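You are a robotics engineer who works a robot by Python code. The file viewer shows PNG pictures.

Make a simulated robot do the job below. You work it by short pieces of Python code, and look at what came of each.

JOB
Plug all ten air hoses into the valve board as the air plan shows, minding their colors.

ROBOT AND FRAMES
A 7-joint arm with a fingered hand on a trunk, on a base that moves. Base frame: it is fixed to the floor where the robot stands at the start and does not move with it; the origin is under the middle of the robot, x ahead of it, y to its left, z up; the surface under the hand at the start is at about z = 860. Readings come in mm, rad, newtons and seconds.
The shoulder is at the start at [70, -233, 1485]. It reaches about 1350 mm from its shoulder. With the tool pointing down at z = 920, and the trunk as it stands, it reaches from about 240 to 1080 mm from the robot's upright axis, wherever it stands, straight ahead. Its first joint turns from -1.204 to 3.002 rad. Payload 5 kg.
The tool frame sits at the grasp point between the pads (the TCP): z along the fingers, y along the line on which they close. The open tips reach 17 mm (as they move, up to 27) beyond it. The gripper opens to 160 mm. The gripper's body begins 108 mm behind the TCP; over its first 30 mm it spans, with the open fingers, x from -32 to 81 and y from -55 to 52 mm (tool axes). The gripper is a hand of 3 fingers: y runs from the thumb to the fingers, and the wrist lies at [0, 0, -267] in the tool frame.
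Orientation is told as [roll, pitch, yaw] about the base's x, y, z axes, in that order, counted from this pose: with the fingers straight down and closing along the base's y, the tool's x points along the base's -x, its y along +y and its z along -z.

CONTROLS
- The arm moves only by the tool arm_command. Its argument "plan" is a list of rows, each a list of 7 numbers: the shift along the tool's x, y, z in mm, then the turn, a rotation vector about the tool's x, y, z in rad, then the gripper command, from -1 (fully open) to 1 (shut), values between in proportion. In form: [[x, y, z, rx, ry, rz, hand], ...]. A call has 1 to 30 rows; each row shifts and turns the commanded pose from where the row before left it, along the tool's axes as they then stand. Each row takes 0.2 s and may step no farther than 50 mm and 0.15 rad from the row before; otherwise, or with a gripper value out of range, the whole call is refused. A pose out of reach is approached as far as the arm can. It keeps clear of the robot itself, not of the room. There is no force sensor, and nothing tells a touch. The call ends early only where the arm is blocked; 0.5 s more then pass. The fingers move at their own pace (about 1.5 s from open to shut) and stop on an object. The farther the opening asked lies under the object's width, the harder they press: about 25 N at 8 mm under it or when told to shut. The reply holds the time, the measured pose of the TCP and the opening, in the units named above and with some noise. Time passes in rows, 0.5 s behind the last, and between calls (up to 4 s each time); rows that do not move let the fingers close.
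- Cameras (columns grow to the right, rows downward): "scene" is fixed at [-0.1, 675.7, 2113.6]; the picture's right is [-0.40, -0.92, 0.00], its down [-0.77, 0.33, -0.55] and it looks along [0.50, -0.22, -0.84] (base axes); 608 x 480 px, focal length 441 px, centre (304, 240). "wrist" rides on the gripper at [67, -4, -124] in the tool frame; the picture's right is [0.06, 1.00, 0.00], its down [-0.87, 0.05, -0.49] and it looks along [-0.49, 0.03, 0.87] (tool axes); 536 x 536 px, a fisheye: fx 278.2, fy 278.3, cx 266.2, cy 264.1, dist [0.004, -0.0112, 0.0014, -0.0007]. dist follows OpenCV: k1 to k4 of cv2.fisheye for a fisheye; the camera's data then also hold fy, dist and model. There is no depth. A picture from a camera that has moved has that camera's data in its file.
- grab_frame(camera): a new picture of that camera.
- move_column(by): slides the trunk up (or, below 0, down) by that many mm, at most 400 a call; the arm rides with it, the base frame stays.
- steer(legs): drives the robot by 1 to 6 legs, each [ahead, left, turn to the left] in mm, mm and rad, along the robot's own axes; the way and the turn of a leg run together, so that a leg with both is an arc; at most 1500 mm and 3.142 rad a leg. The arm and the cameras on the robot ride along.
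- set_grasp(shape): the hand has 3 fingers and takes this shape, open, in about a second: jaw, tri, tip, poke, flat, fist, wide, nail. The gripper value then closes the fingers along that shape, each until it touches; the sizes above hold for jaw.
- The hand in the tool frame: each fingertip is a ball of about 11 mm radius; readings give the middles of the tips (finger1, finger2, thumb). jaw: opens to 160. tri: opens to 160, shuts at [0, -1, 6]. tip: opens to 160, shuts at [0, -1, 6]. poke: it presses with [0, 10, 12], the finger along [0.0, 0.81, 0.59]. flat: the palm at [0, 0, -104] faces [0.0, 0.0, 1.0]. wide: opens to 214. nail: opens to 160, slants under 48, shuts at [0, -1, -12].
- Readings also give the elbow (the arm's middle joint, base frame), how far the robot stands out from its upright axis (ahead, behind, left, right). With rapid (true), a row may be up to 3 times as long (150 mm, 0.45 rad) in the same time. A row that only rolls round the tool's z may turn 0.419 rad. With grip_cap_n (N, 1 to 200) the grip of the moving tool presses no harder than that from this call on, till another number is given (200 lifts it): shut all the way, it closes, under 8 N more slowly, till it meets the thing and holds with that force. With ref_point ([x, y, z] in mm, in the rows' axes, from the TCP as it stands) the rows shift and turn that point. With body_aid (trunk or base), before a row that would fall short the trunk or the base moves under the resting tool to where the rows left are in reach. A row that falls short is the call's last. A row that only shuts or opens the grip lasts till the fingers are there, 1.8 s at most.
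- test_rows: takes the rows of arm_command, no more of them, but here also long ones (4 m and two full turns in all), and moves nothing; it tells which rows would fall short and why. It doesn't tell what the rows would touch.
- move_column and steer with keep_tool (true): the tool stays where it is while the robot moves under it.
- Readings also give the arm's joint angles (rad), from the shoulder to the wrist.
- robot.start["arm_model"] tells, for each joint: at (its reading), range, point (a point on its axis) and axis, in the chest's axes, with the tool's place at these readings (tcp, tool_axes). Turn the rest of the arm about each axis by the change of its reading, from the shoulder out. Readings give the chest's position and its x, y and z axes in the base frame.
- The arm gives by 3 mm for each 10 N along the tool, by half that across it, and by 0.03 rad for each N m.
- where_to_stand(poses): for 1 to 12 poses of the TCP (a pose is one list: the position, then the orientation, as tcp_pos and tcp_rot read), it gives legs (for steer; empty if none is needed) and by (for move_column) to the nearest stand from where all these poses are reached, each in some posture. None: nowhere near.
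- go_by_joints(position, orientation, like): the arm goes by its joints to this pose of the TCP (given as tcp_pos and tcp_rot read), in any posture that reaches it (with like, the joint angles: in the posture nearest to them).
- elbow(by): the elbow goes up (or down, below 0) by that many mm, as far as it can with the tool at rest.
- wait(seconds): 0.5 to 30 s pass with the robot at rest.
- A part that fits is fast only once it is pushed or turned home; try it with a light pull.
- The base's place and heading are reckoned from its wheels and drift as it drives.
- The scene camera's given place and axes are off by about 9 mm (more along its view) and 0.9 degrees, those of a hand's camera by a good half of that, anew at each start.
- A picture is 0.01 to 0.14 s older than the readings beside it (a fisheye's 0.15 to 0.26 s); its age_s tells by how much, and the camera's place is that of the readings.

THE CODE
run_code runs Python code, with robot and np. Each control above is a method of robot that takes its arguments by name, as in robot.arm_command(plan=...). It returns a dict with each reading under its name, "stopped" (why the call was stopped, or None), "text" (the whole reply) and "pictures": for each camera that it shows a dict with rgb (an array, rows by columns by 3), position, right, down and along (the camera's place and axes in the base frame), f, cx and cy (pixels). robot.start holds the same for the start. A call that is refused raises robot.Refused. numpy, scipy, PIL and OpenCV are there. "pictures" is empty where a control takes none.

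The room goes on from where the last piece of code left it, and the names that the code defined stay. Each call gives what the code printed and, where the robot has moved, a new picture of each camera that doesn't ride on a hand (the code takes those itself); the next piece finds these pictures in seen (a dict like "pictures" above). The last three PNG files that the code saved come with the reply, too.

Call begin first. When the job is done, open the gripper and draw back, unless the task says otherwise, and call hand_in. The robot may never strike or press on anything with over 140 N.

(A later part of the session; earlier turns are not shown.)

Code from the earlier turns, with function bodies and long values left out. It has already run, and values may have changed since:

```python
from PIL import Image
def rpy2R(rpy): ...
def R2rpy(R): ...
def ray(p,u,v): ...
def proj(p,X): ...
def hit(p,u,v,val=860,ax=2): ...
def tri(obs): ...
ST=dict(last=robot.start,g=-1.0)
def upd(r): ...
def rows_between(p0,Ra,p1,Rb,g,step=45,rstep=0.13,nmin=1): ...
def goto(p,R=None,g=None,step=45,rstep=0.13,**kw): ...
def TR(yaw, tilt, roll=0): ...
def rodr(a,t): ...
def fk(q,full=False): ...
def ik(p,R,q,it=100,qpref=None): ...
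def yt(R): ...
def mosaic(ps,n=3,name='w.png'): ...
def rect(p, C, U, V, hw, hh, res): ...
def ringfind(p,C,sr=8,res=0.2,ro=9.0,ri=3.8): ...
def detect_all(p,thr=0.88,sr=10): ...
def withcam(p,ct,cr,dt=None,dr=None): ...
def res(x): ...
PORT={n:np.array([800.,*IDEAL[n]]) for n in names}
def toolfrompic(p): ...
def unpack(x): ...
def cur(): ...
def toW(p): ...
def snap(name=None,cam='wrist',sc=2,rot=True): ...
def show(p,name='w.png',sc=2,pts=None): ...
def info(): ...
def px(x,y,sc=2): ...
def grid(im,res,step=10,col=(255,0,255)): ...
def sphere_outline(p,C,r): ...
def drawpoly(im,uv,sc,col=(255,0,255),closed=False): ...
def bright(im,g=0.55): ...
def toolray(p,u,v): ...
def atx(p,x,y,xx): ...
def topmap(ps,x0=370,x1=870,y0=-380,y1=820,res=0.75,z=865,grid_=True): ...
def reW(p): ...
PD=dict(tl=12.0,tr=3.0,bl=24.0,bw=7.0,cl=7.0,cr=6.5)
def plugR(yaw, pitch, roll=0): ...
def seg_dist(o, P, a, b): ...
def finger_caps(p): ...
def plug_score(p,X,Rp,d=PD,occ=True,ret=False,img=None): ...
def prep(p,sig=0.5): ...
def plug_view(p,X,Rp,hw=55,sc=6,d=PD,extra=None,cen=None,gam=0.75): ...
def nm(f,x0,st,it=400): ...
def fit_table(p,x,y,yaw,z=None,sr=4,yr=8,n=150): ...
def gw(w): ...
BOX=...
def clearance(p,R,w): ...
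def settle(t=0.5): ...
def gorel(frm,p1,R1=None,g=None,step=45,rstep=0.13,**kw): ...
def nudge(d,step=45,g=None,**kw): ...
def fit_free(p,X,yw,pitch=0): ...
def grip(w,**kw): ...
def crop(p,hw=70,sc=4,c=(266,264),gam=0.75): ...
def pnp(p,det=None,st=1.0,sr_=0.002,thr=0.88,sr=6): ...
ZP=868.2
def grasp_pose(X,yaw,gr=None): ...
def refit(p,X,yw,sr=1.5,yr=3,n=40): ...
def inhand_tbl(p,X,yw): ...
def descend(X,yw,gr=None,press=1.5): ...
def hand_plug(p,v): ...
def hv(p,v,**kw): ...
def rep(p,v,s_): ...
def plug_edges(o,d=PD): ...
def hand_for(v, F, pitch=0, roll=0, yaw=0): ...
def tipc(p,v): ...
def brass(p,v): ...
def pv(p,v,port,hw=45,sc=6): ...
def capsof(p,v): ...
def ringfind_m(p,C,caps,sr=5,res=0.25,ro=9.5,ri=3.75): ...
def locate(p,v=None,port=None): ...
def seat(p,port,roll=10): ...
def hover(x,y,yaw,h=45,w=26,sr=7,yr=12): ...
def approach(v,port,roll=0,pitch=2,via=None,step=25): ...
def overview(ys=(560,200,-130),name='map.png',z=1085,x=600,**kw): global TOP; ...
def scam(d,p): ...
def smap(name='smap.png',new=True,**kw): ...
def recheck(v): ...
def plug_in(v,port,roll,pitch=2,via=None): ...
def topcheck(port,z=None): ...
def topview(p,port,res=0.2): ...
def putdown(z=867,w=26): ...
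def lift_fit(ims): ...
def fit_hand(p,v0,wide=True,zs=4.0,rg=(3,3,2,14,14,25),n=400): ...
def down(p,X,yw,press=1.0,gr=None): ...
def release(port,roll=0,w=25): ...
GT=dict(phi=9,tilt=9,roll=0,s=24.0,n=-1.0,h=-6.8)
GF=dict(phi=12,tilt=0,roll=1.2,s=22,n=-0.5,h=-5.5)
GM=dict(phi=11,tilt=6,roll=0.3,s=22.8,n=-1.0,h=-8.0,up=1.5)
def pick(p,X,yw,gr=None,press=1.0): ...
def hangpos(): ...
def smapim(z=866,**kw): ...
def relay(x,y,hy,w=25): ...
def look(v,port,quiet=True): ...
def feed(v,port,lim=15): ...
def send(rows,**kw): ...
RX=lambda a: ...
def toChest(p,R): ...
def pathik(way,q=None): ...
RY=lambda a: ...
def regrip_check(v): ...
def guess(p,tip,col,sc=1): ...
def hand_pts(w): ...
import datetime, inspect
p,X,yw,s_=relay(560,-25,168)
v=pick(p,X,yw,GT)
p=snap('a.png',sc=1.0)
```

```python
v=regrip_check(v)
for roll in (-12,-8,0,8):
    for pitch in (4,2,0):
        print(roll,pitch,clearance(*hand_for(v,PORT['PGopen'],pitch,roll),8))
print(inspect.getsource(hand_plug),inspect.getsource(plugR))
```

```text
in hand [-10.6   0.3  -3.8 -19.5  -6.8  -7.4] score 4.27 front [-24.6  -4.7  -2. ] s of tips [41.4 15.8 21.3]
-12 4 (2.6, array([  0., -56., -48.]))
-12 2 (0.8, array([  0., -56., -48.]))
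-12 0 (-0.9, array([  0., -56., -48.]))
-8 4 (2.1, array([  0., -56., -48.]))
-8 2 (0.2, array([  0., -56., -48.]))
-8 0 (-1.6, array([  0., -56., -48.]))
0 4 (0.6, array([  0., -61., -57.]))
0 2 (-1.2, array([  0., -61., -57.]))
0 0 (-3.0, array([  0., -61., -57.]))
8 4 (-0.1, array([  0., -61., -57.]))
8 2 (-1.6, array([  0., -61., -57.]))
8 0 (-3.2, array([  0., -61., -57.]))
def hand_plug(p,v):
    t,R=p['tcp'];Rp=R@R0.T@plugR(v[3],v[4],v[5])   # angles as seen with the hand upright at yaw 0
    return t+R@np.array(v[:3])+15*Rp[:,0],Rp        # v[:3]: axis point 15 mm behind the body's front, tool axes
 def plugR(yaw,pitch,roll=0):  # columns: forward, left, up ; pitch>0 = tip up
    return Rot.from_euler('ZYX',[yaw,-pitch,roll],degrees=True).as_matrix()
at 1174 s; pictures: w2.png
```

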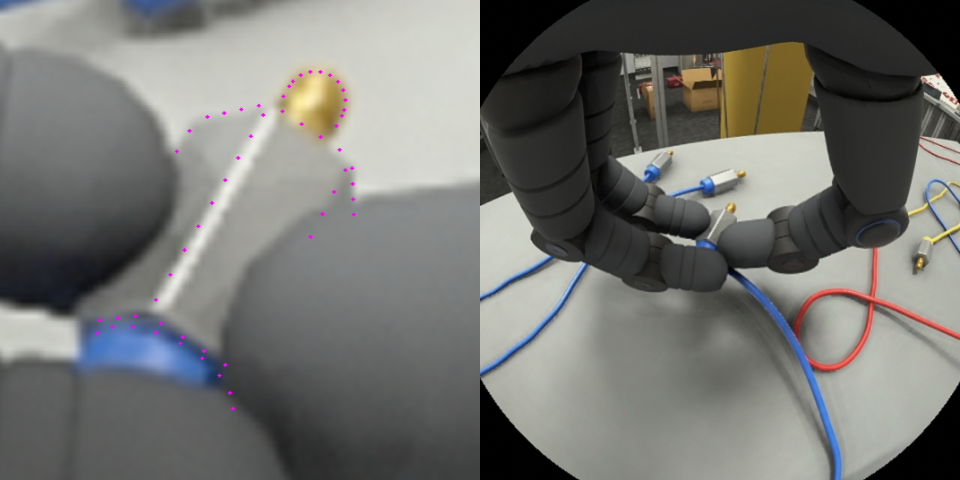

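```python
goto([570,0,1000],TR(150,4),step=20,rstep=0.1)
goto([600,150,1120],TR(90,4),step=25,rstep=0.1)
goto([640,330,1120],TR(40,6),step=25,rstep=0.1)
pt,Rt=hand_for(v,PORT['PGopen']+[-80,0,10],3,-8);print(pt)
goto(pt,Rt,step=20,rstep=0.1);settle(1);info()
v=recheck(v);p=snap('a.png',sc=1.2)
```

```text
[ 695.876  415.54  1044.406]
t 1184.5 tcp [ 696.9  417.  1045.3] yaw,tilt,roll [ 19.17   6.68 -10.63] w 0.0 q [ 1.81  0.22 -2.06  1.9  -1.23 -0.08  1.31] elb [ 614.   97. 1599.] col -875.0
in hand [ -9.7   0.1  -3.7 -18.7  -6.5  -8. ] score 3.62 front [-23.8  -4.7  -2. ] s of tips [40.7 14.7 20.1]
at 1185 s; pictures: scene, a.png
```

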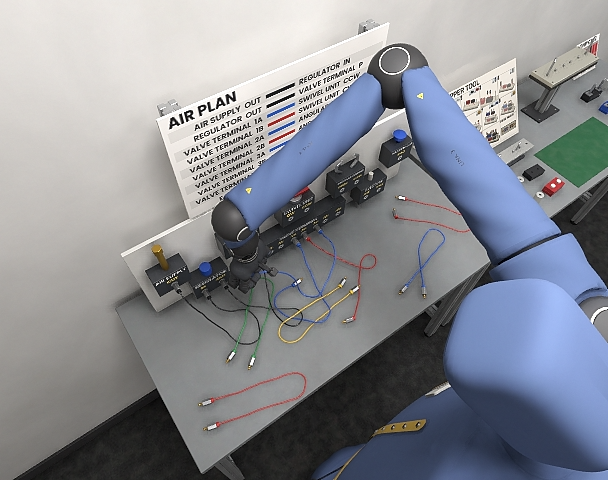

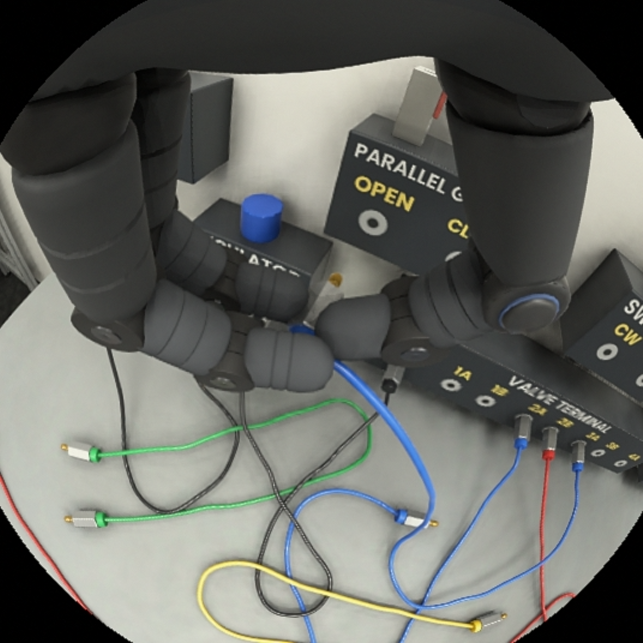

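```python
ok=plug_in(v,'PGopen',-8,3);print(ok)
```

```text
clearance at home (0.9, array([  0., -56., -48.]))
t 1186.6 tcp [ 738.8  414.9 1034.4] yaw,tilt,roll [ 18.35   6.44 -10.63] w 0.0 q [ 1.79  0.21 -2.08  1.79 -1.21 -0.06  1.23] elb [ 617.  103. 1590.] col -875.0
brass offset [-0.8  1.4]
(-10.7 -0.3 0.3) (-2.3 -0.5 0.4) (-1.9 0.0 -0.3) | (0.0 -0.1 -0.0) (2.8 -0.2 -0.5) (4.7 -0.2 -0.5) (4.8 -0.3 -0.2) (6.5 -0.0 -0.9) (7.5 -0.3 -0.4) (8.0 -0.3 -0.2) (11.0 -0.7 0.9) pull (11.2 -0.6 0.6) cmd 16.6 ok True
grip 25 24.6 [[14.4, 22.8, -12.3], [-15.6, 23.0, -11.6], [0.3, -25.6, -13.3]]
True
at 1204 s; pictures: scene, feed.png, rel.png
```

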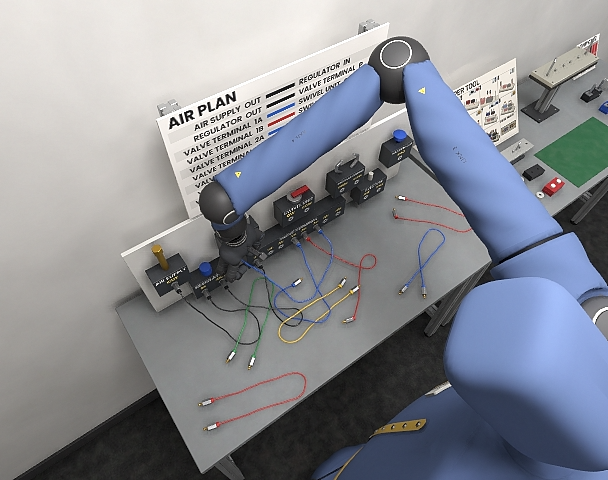

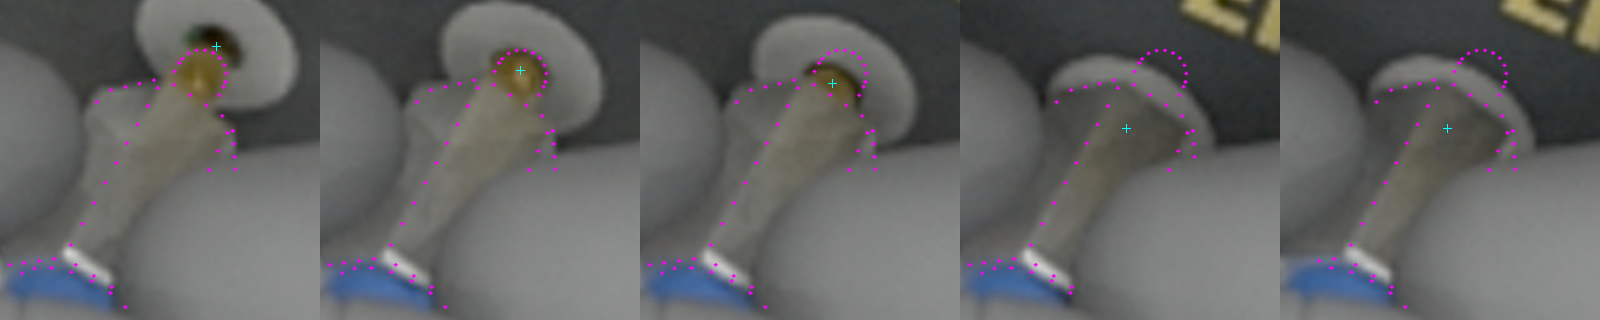

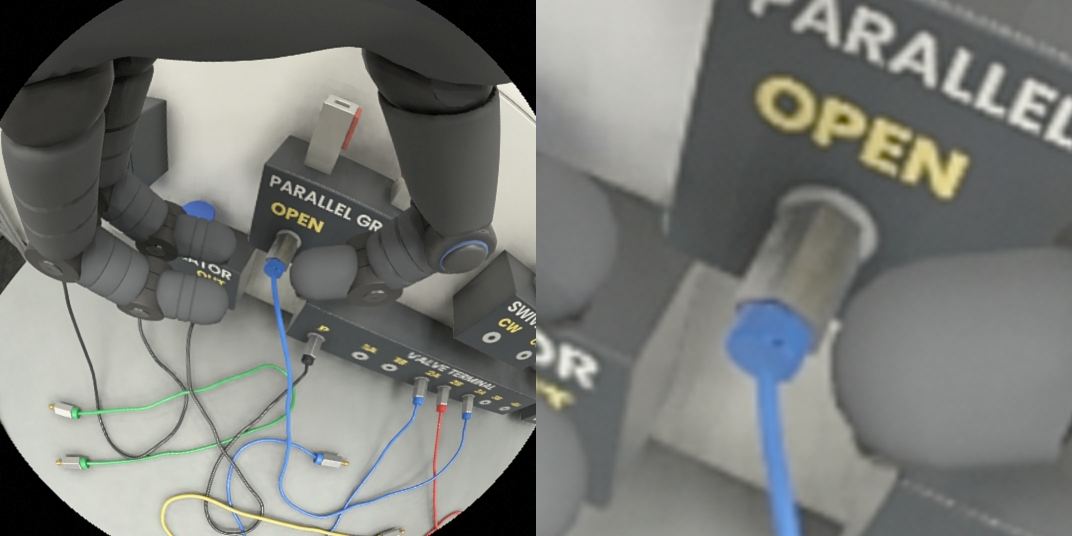

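```python
goto([660,380,1120],TR(20,0),step=30)
goto([660,-200,1080],TR(45,0),step=45)
X=np.array([755,-238,ZP])+10*plugR(40,0)[:,0]
for gr in (GM,):
    pg,Rg=grasp_pose(X,40,gr);print(pg,[clearance(pg+[0,0,h],Rg,26) for h in (0,20,45,80,120,160)])
goto([700,-250,960],TR(50,0),step=35);settle();info()
p=snap('a.png',sc=1.5)
```

```text
[ 745.837 -246.994  860.2  ] [(18.9, array([  -3.,  -20., -160.])), (17.0, array([  -3.,  -20., -130.])), (13.4, array([  0., -48., -97.])), (2.6, array([  0., -60., -70.])), (0.3, array([  0., -62., -48.])), (0.3, array([  0., -62., -48.]))]
t 1210.9 tcp [ 701.3 -249.7  958.5] yaw,tilt,roll [50.19  0.18  0.12] w 25.4 q [ 1.78  1.17 -2.21  1.55 -1.12  0.09 -0.5 ] elb [ 319. -324. 1507.] col -868.0
at 1211 s; pictures: scene, a.png
```

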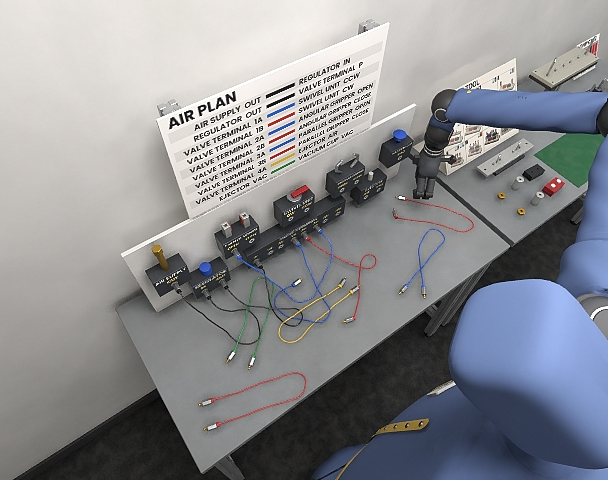

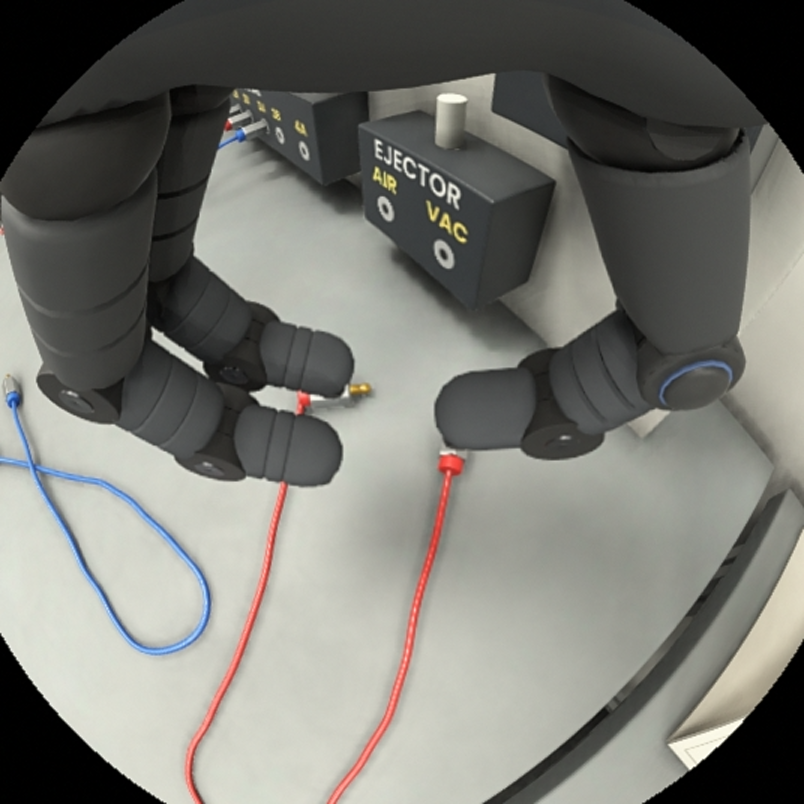

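```python
goto([712,-258,910],TR(51,5),step=25)
p,X,yw,s_=hover(755,-238,40,h=38)
show(p,'a.png',1.2);Image.fromarray(plug_view(p,X,plugR(yw,0),hw=50,sc=5)).save('b.png')
print(clearance(*grasp_pose(X,yw,GM),26))
```

```text
t 1214.0 tcp [ 745.4 -248.5  899.4] yaw,tilt,roll [50.92  6.02 -0.73] w 25.4 q [ 1.66  1.12 -2.19  1.43 -0.94  0.15 -0.55] elb [ 345. -311. 1473.] col -862.0
plug [ 759.21  -230.607  868.2  ] 39.7 4.36
(22.6, array([  -3.,  -20., -160.]))
at 1214 s; pictures: scene, a.png, b.png
```

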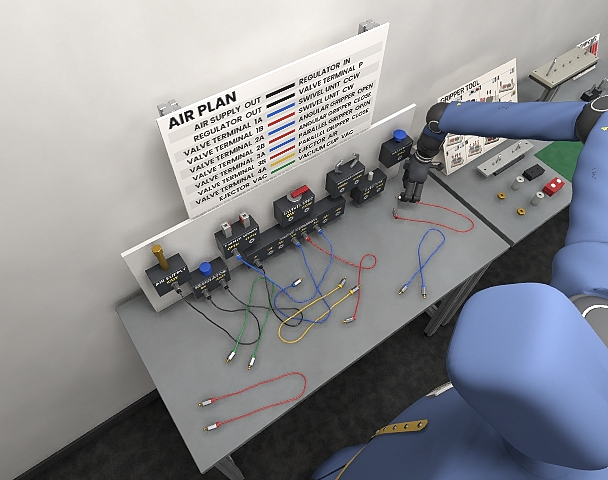

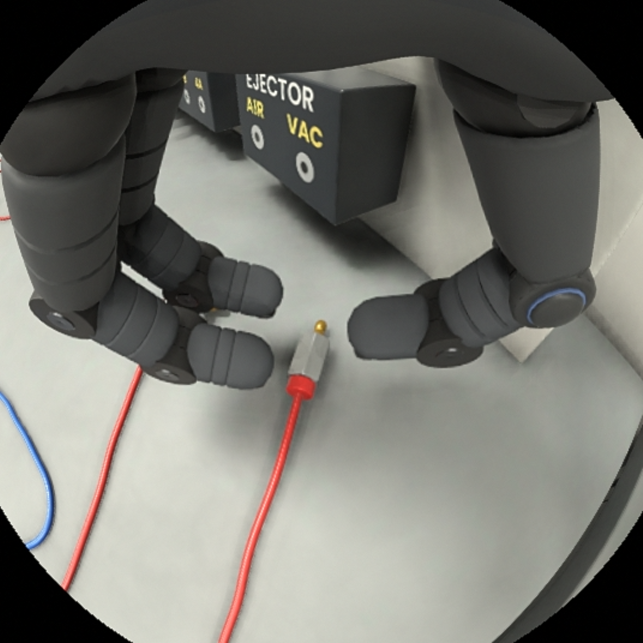

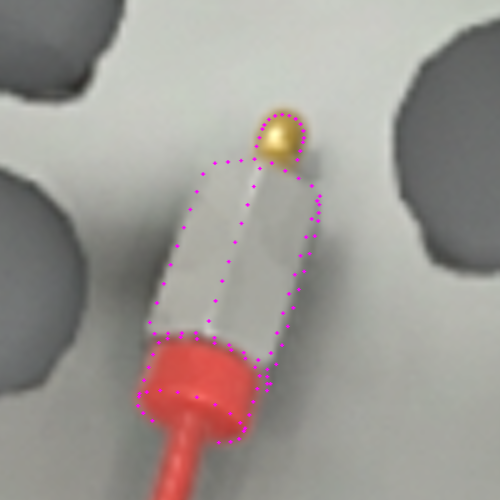

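```python
v=pick(p,X,yw)
p=snap('a.png',sc=1.0)
```

```text
plug [ 759.475 -231.911  868.2  ] 39.7 4.27
 down: s,n 23.3 -0.8 h -9.1 phi 10.7 z 860.8 859.3 4.14
grip 0 4.1 [[15.8, 7.8, -10.9], [-14.8, 13.7, -11.9], [-0.2, -17.2, -13.2]]
grip 0 0.5 [[14.6, 5.9, -12.7], [-15.6, 13.0, -11.4], [0.5, -15.5, -13.2]]
in hand [-10.1  -0.7  -4.2  -3.7  -4.6   2.6] score 4.29 front [-25.   -1.6  -3. ] s of tips [40.7 11.  25.3]
at 1226 s; pictures: scene, pick.png, a.png
```

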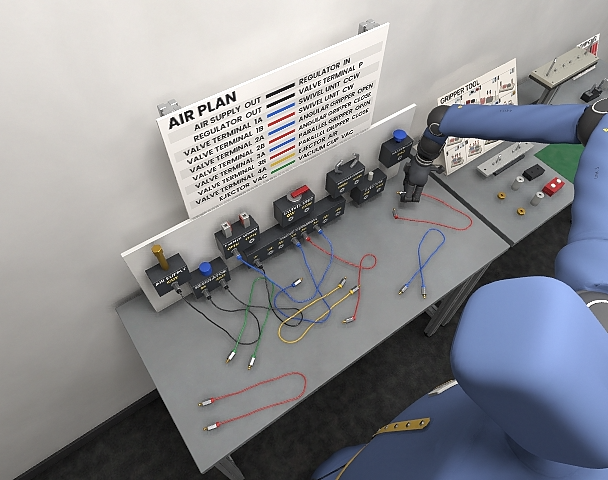

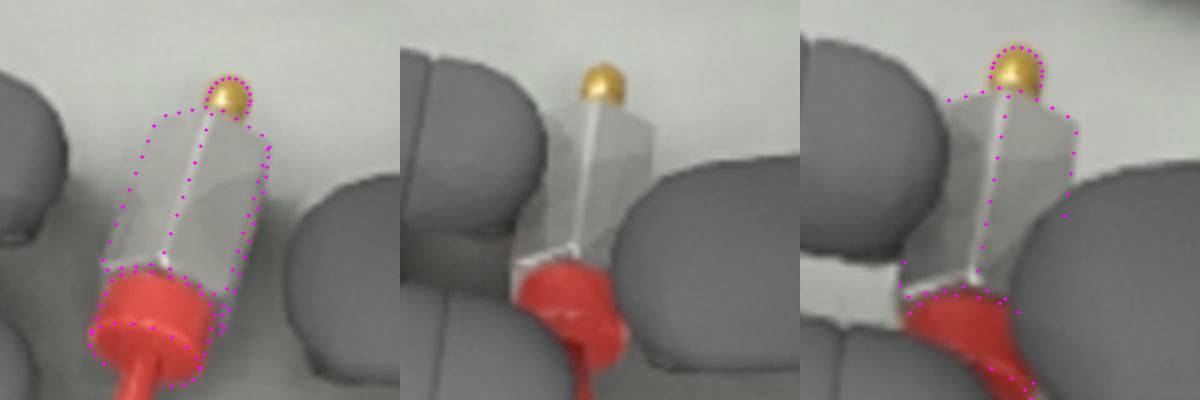

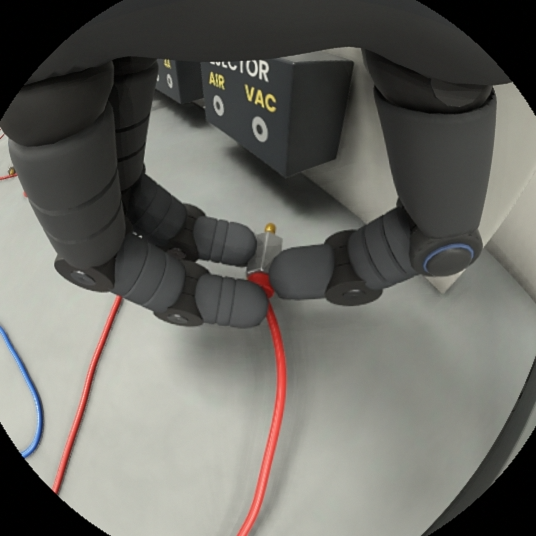

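```python
goto([690,-270,915],TR(50,6),step=20)
goto([630,-150,970],TR(45,6),step=25)
goto([640,20,960],TR(20,6,4),step=25,rstep=0.1)
goto([700,75,935],TR(4,7,10),step=20,rstep=0.1);settle();info()
v=recheck(v);p=snap('a.png',sc=1.2)
```

```text
t 1233.3 tcp [699.1  76.3 935.2] yaw,tilt,roll [3.7  7.08 9.92] w 0.0 q [ 1.51  1.01 -1.95  1.88 -0.96 -0.13  0.77] elb [ 400. -273. 1463.] col -884.0
in hand [-10.2  -0.5  -4.1  -4.1  -3.3  -2.3] score 3.74 front [-25.1  -1.6  -3.2] s of tips [41.1 12.1 25. ]
at 1234 s; pictures: scene, a.png
```

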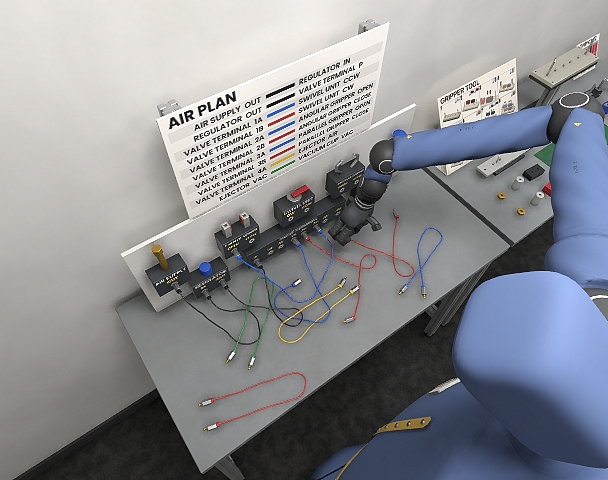

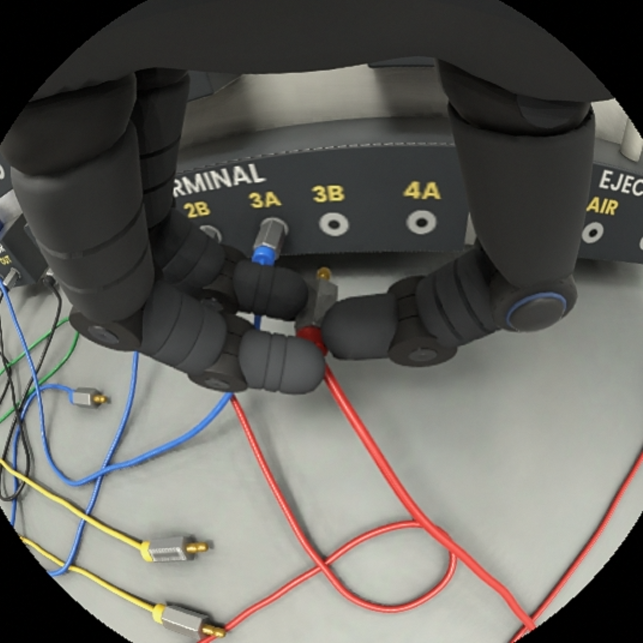

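```python
ok=plug_in(v,'3B',10,2);print(ok)
```

```text
clearance at home (1.1, array([-15.,  15., -12.]))
t 1235.4 tcp [740.6  80.  914.5] yaw,tilt,roll [4.52 5.73 9.61] w 0.0 q [ 1.51  0.94 -1.94  1.77 -0.97 -0.07  0.73] elb [ 429. -250. 1447.] col -876.0
brass offset [-0.7  0.8]
(-9.9 -0.7 0.9) (-3.0 0.6 0.8) (-2.2 0.4 0.2) | (0.4 0.9 -0.6) (2.0 0.3 -0.2) (3.9 0.1 -0.1) (6.0 -0.2 -0.0) (6.7 -0.1 0.1) (9.5 -0.3 0.9) (11.7 -0.4 0.4) (11.9 -0.6 0.4) pull (11.4 -0.1 0.7) cmd 16.3 ok True
grip 25 25.3 [[15.1, 23.4, -12.4], [-15.3, 23.6, -12.4], [0.0, -25.2, -12.9]]
True
at 1258 s; pictures: scene, feed.png, rel.png
```

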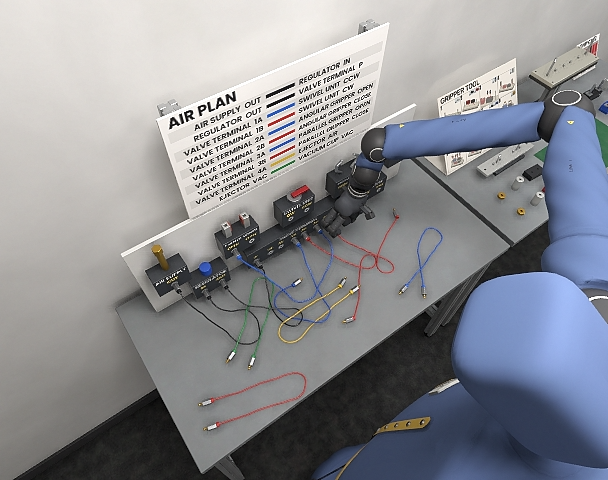

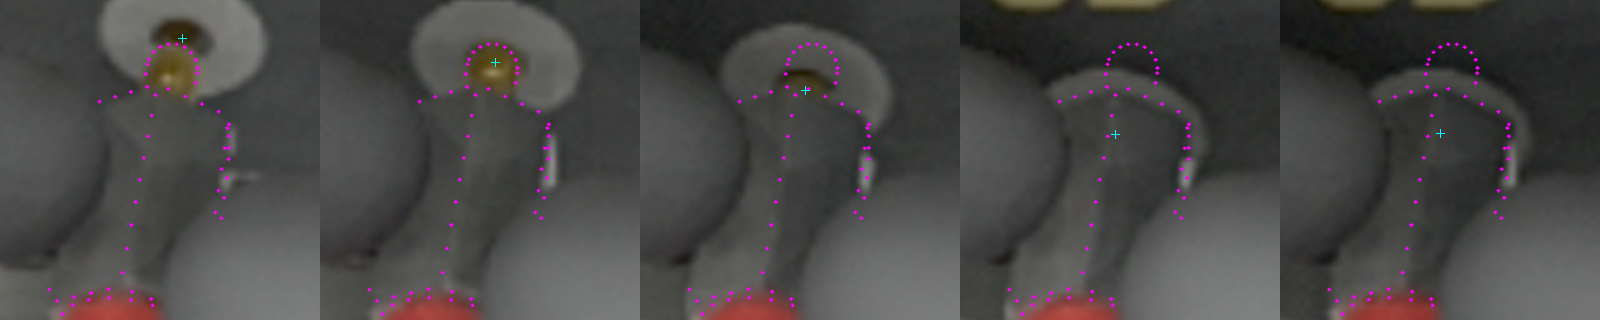

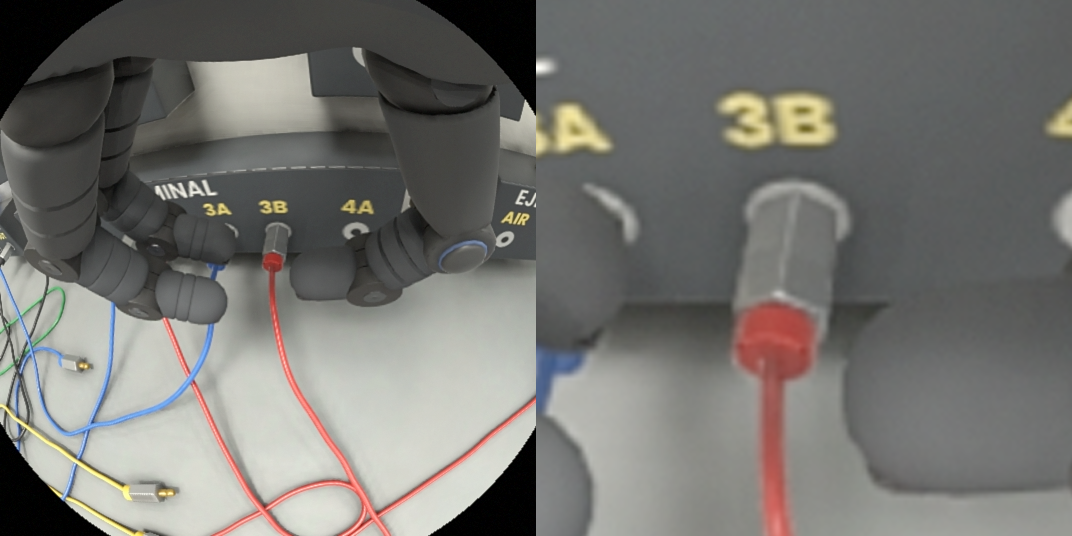

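```python
goto([670,80,1010],TR(0,0),step=30)
overview((330,60,-200),y0=-380,y1=650)
smap('c.png',y0=-380,y1=650)
```

```text
at 1269 s; pictures: scene, map.png, c.png
```

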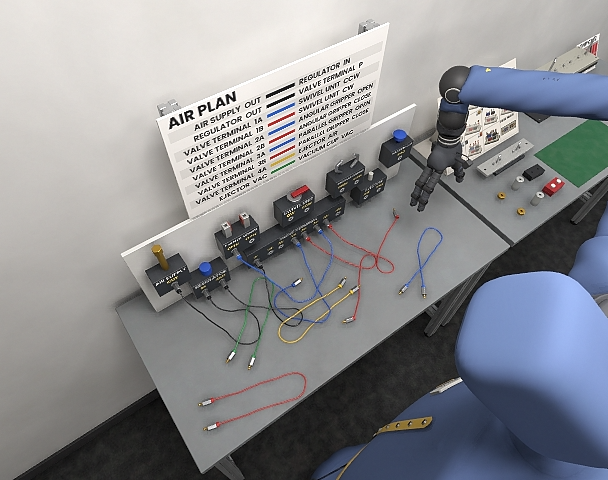

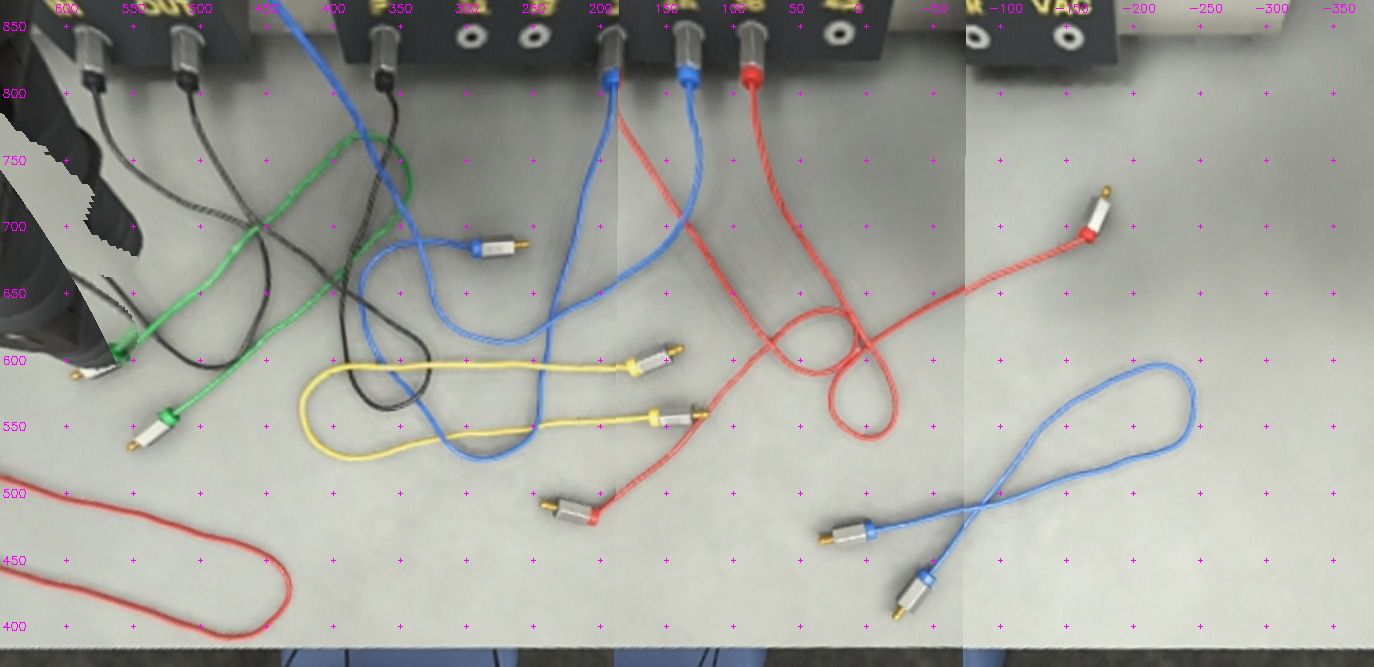

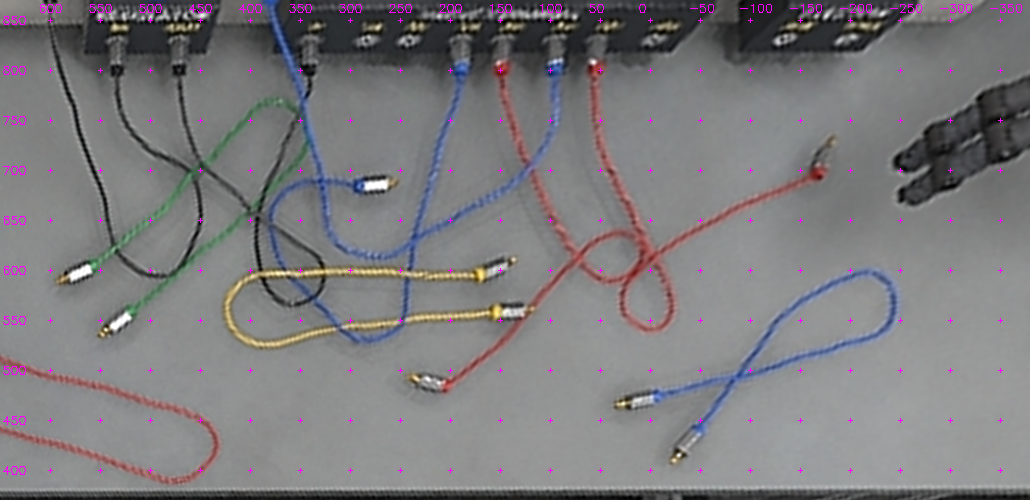

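```python
print(ST['last']['fingertips'])
def thumb_at(P,R):
    tp=np.array(ST['last']['fingertips'][2]);return np.array(P,float)-R@tp
Rs=TR(100,0,15)
goto([520,100,1020],Rs,step=40)
goto(thumb_at([579,152,915],Rs),Rs,step=30);settle();info()
p=snap();t,R=p['tcp'];th=t+R@p['tips'][2];print(th)
show(p,'a.png',1.5,pts=[th,[th[0],th[1],868]])
Image.fromarray(topmap([p],x0=480,x1=700,y0=50,y1=270,res=0.35,z=868)).save('b.png')
```

```text
[[15.2, 90.1, 5.7], [-15.0, 90.9, 5.3], [0.4, -91.8, 4.8]]
t 1274.2 tcp [494.4 138.5 943. ] yaw,tilt,roll [100.02   0.14  14.92] w 159.6 q [ 1.68  0.78 -2.22  2.15 -1.16  0.   -0.44] elb [ 492. -190. 1512.] col -880.0
[582.399 153.01  916.062]
at 1274 s; pictures: scene, a.png, b.png
```

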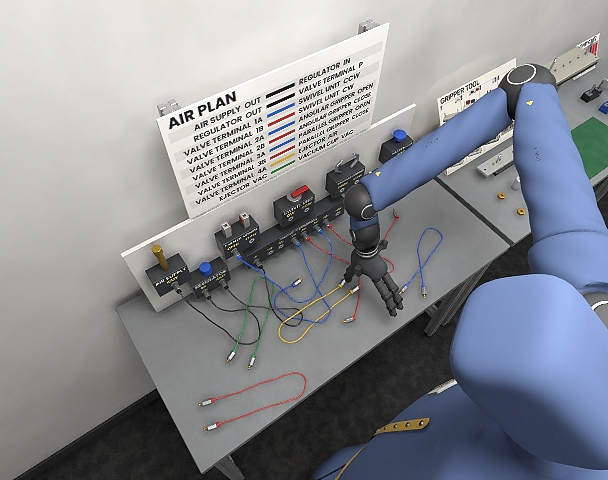

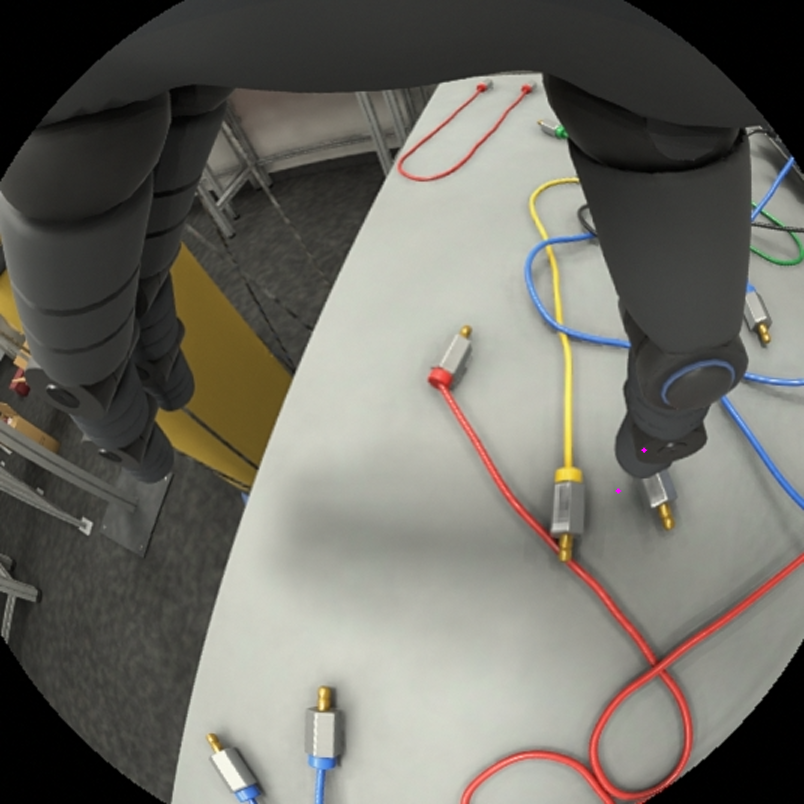

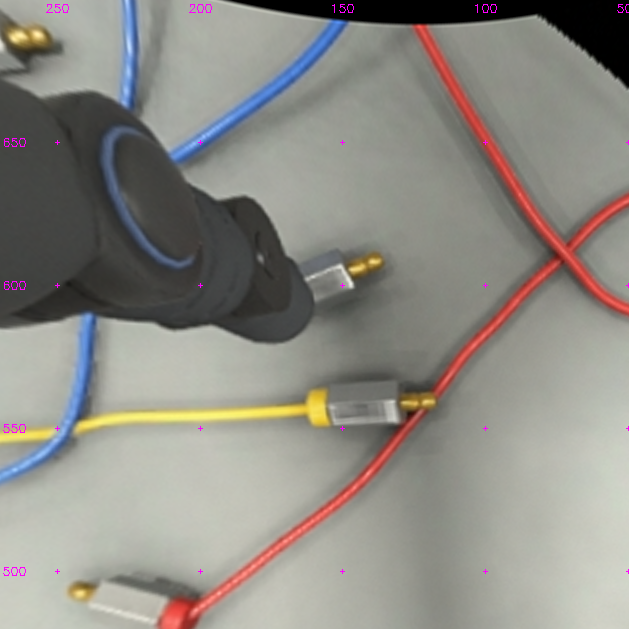

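```python
nudge([579.5-th[0],158-th[1],880-th[2]],step=12);settle();nudge([0,0,-6.5],step=6);settle()
p=snap();t,R=p['tcp'];print(t+R@p['tips'][2])
nudge([33,2,0],step=7);settle();nudge([-4,0,0]);nudge([0,0,30],step=15)
goto(thumb_at([538,172,900],Rs)+[-2.5,0,0],Rs,step=25);settle()
p=snap();t,R=p['tcp'];th=t+R@p['tips'][2];print(th)
nudge([537-th[0],176-th[1],872.3-th[2]],step=8);settle()
nudge([-34,-30,0],step=8);settle();nudge([2,2,0]);nudge([0,0,60],step=20);nudge([50,-20,20]);settle()
p=snap('a.png',sc=1.2)
Image.fromarray(topmap([p],x0=450,x1=700,y0=50,y1=300,res=0.35,z=868)).save('b.png')
```

```text
[577.898 157.015 872.172]
[536.28  171.801 898.498]
at 1290 s; pictures: scene, a.png, b.png
```

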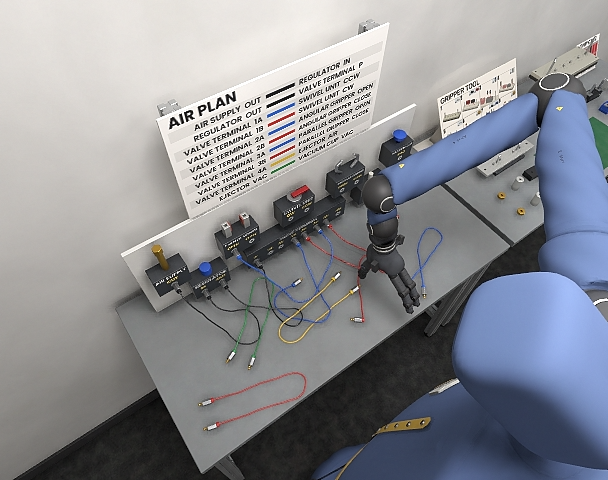

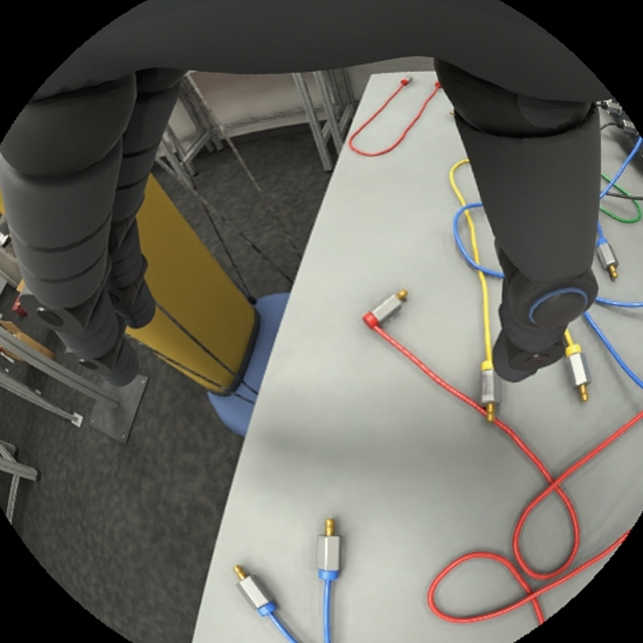

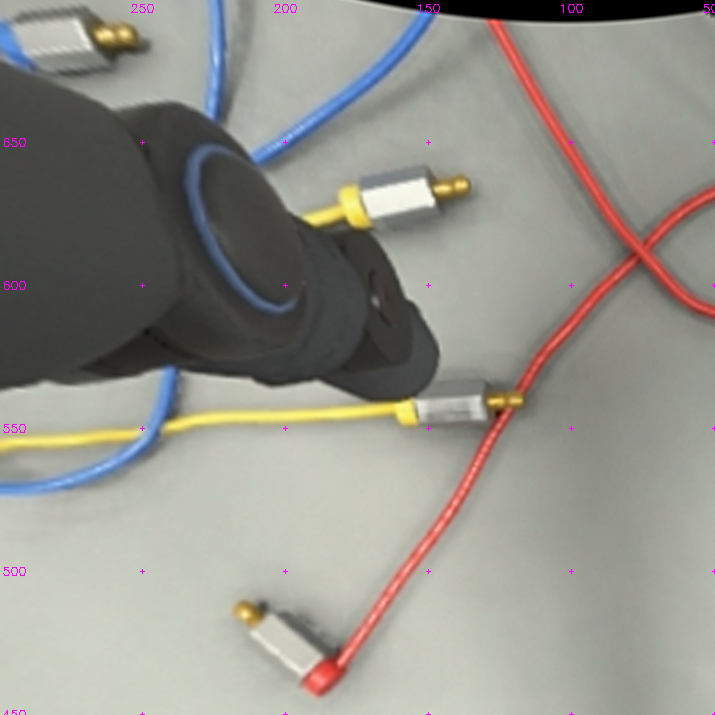

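```python
goto([550,150,990],TR(10,0),g=gw(26),step=30)
goto([555,155,960],TR(-70,4),step=30)
p,X,yw,s_=hover(559,141,-88)
show(p,'a.png',1.2);Image.fromarray(plug_view(p,X,plugR(yw,0),hw=50,sc=5)).save('b.png')
```

```text
t 1297.4 tcp [559.1 153.3 905.8] yaw,tilt,roll [-76.85   5.94  -0.65] w 26.0 q [ 1.48  0.78 -2.02  2.11 -1.25 -0.36  2.67] elb [ 493. -187. 1443.] col -886.0
plug [558.466 128.99  868.2  ] -86.3 5.0
at 1297 s; pictures: scene, a.png, b.png
```

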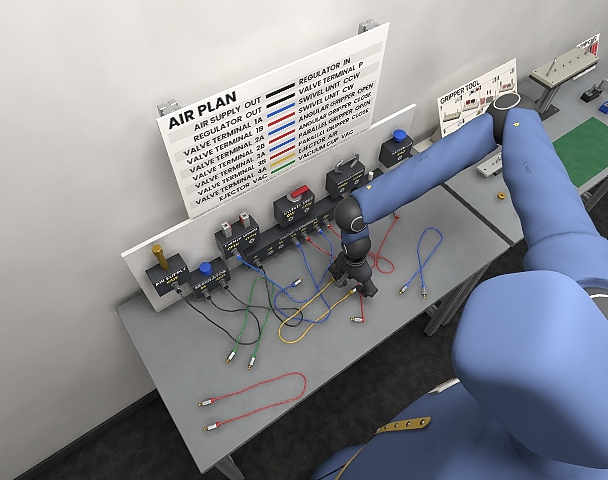

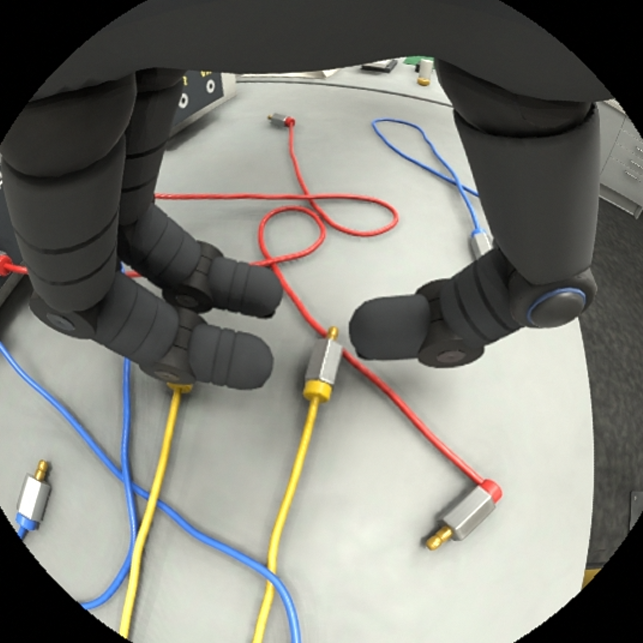

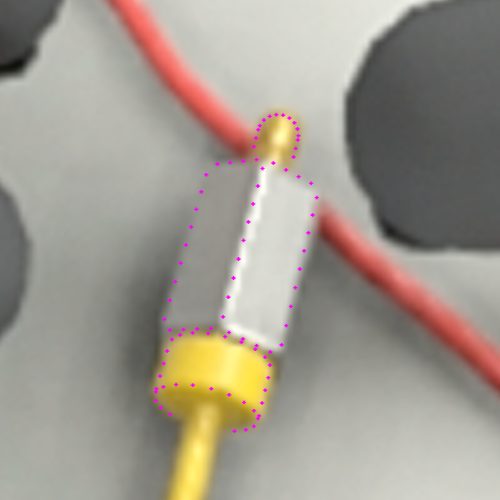

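```python
v=pick(p,X,yw)
p=snap('a.png',sc=1.0)
```

```text
plug [558.782 129.585 868.2  ] -86.9 4.55
 down: s,n 24.4 -1.8 h -7.9 phi 10.7 z 859.1 860.3 4.53
 down: s,n 22.5 -0.8 h -7.9 phi 10.9 z 860.6 860.0 4.52
grip 0 2.9 [[14.8, 7.6, -12.4], [-14.2, 12.0, -10.9], [-0.4, -16.7, -13.0]]
grip 0 0.0 [[15.0, 4.9, -12.2], [-15.0, 11.4, -10.1], [-0.3, -16.0, -12.4]]
in hand [-9.5 -1.6 -4.1 -4.8 -4.5 -2.4] score 4.32 front [-24.4  -2.9  -2.9] s of tips [40.5 11.1 23.6]
at 1312 s; pictures: scene, pick.png, a.png
```

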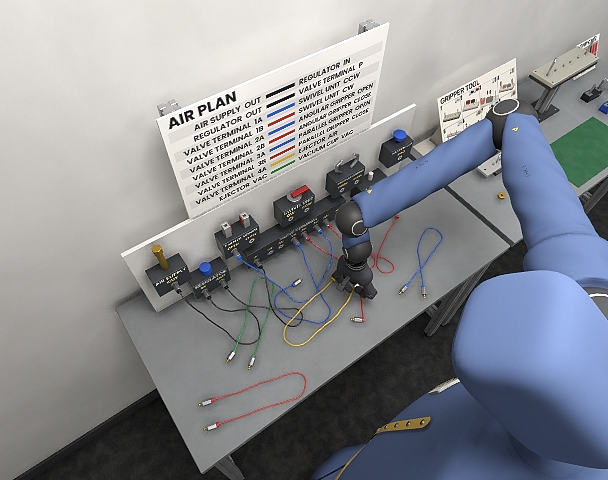

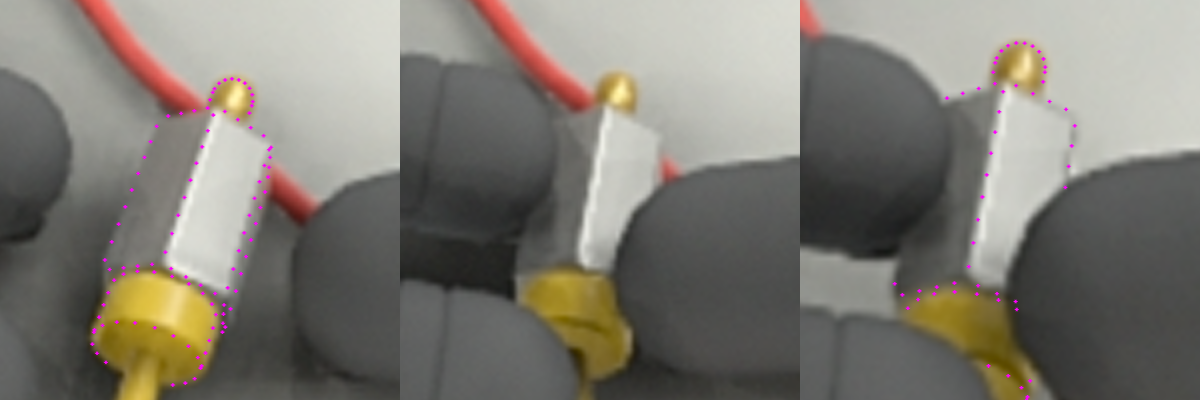

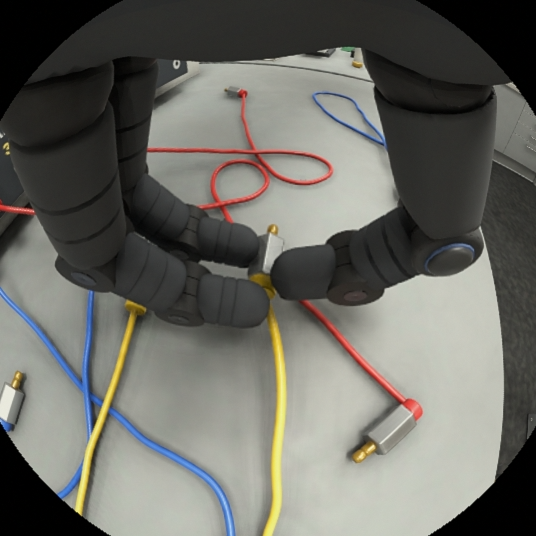

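```python
goto([530,120,935],TR(-78,6),step=20)
goto([540,-80,950],TR(-70,6),step=25)
goto([630,-50,950],TR(-20,6,3),step=25,rstep=0.1)
goto([700,22,935],TR(4,7,6),step=20,rstep=0.1);settle();info()
v=recheck(v);p=snap('a.png',sc=1.2)
```

```text
t 1319.4 tcp [700.3  24.7 936. ] yaw,tilt,roll [4.51 7.47 5.94] w 0.0 q [ 1.59  1.05 -2.01  1.89 -1.   -0.14  0.73] elb [ 386. -289. 1471.] col -869.0
in hand [-9.6 -1.7 -4.1 -4.7 -3.9 -2.5] score 3.83 front [-24.5  -2.9  -3. ] s of tips [40.6 11.1 24.4]
at 1319 s; pictures: scene, a.png
```

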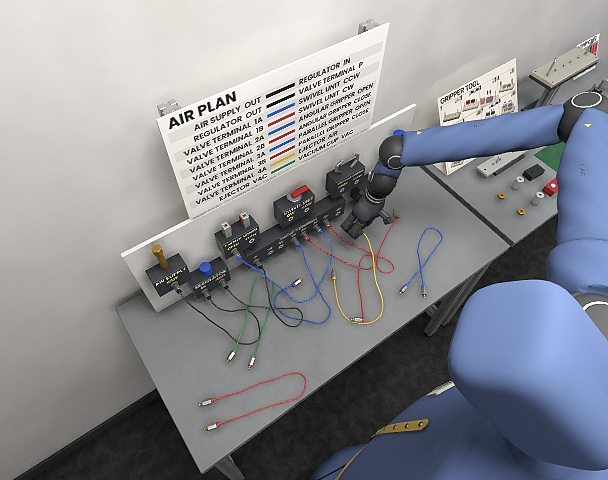

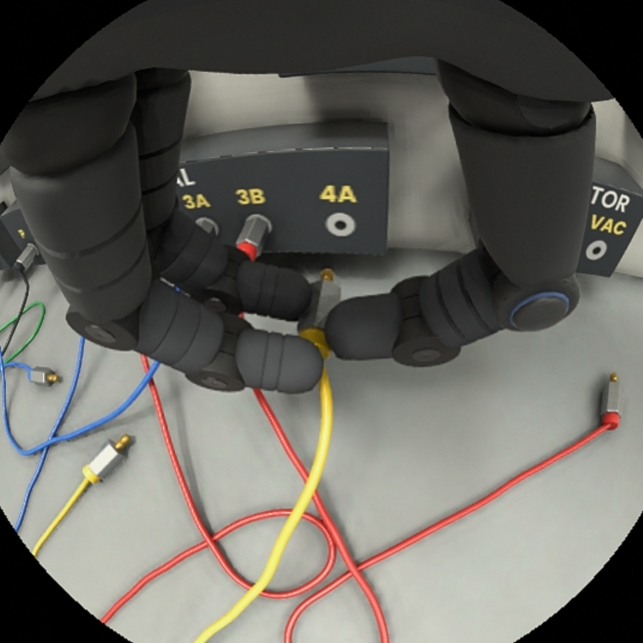

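```python
ok=plug_in(v,'4A',6,2);print(ok)
```

```text
clearance at home (0.9, array([-15.,  15., -12.]))
t 1321.1 tcp [737.4  22.7 912.6] yaw,tilt,roll [4.89 5.97 5.61] w 0.0 q [ 1.53  0.97 -2.    1.75 -0.98 -0.1   0.68] elb [ 417. -262. 1462.] col -875.0
brass offset [-0.6  1.1]
(-9.7 -0.1 1.0) (-1.5 0.3 -1.9) (-2.9 -0.5 1.9) (-2.2 0.1 0.1) | (0.5 0.6 -0.7) (2.6 -0.1 -0.3) (4.8 0.4 -0.2) (5.7 0.4 -0.4) (7.3 0.6 -0.9) (7.5 0.2 -0.2) (12.3 -0.1 -0.6) (12.4 -0.2 -0.6) pull (11.7 0.3 0.1) cmd 16.3 ok True
grip 25 25.6 [[14.7, 22.8, -11.5], [-14.6, 23.0, -11.2], [0.7, -24.3, -12.6]]
True
at 1341 s; pictures: scene, feed.png, rel.png
```

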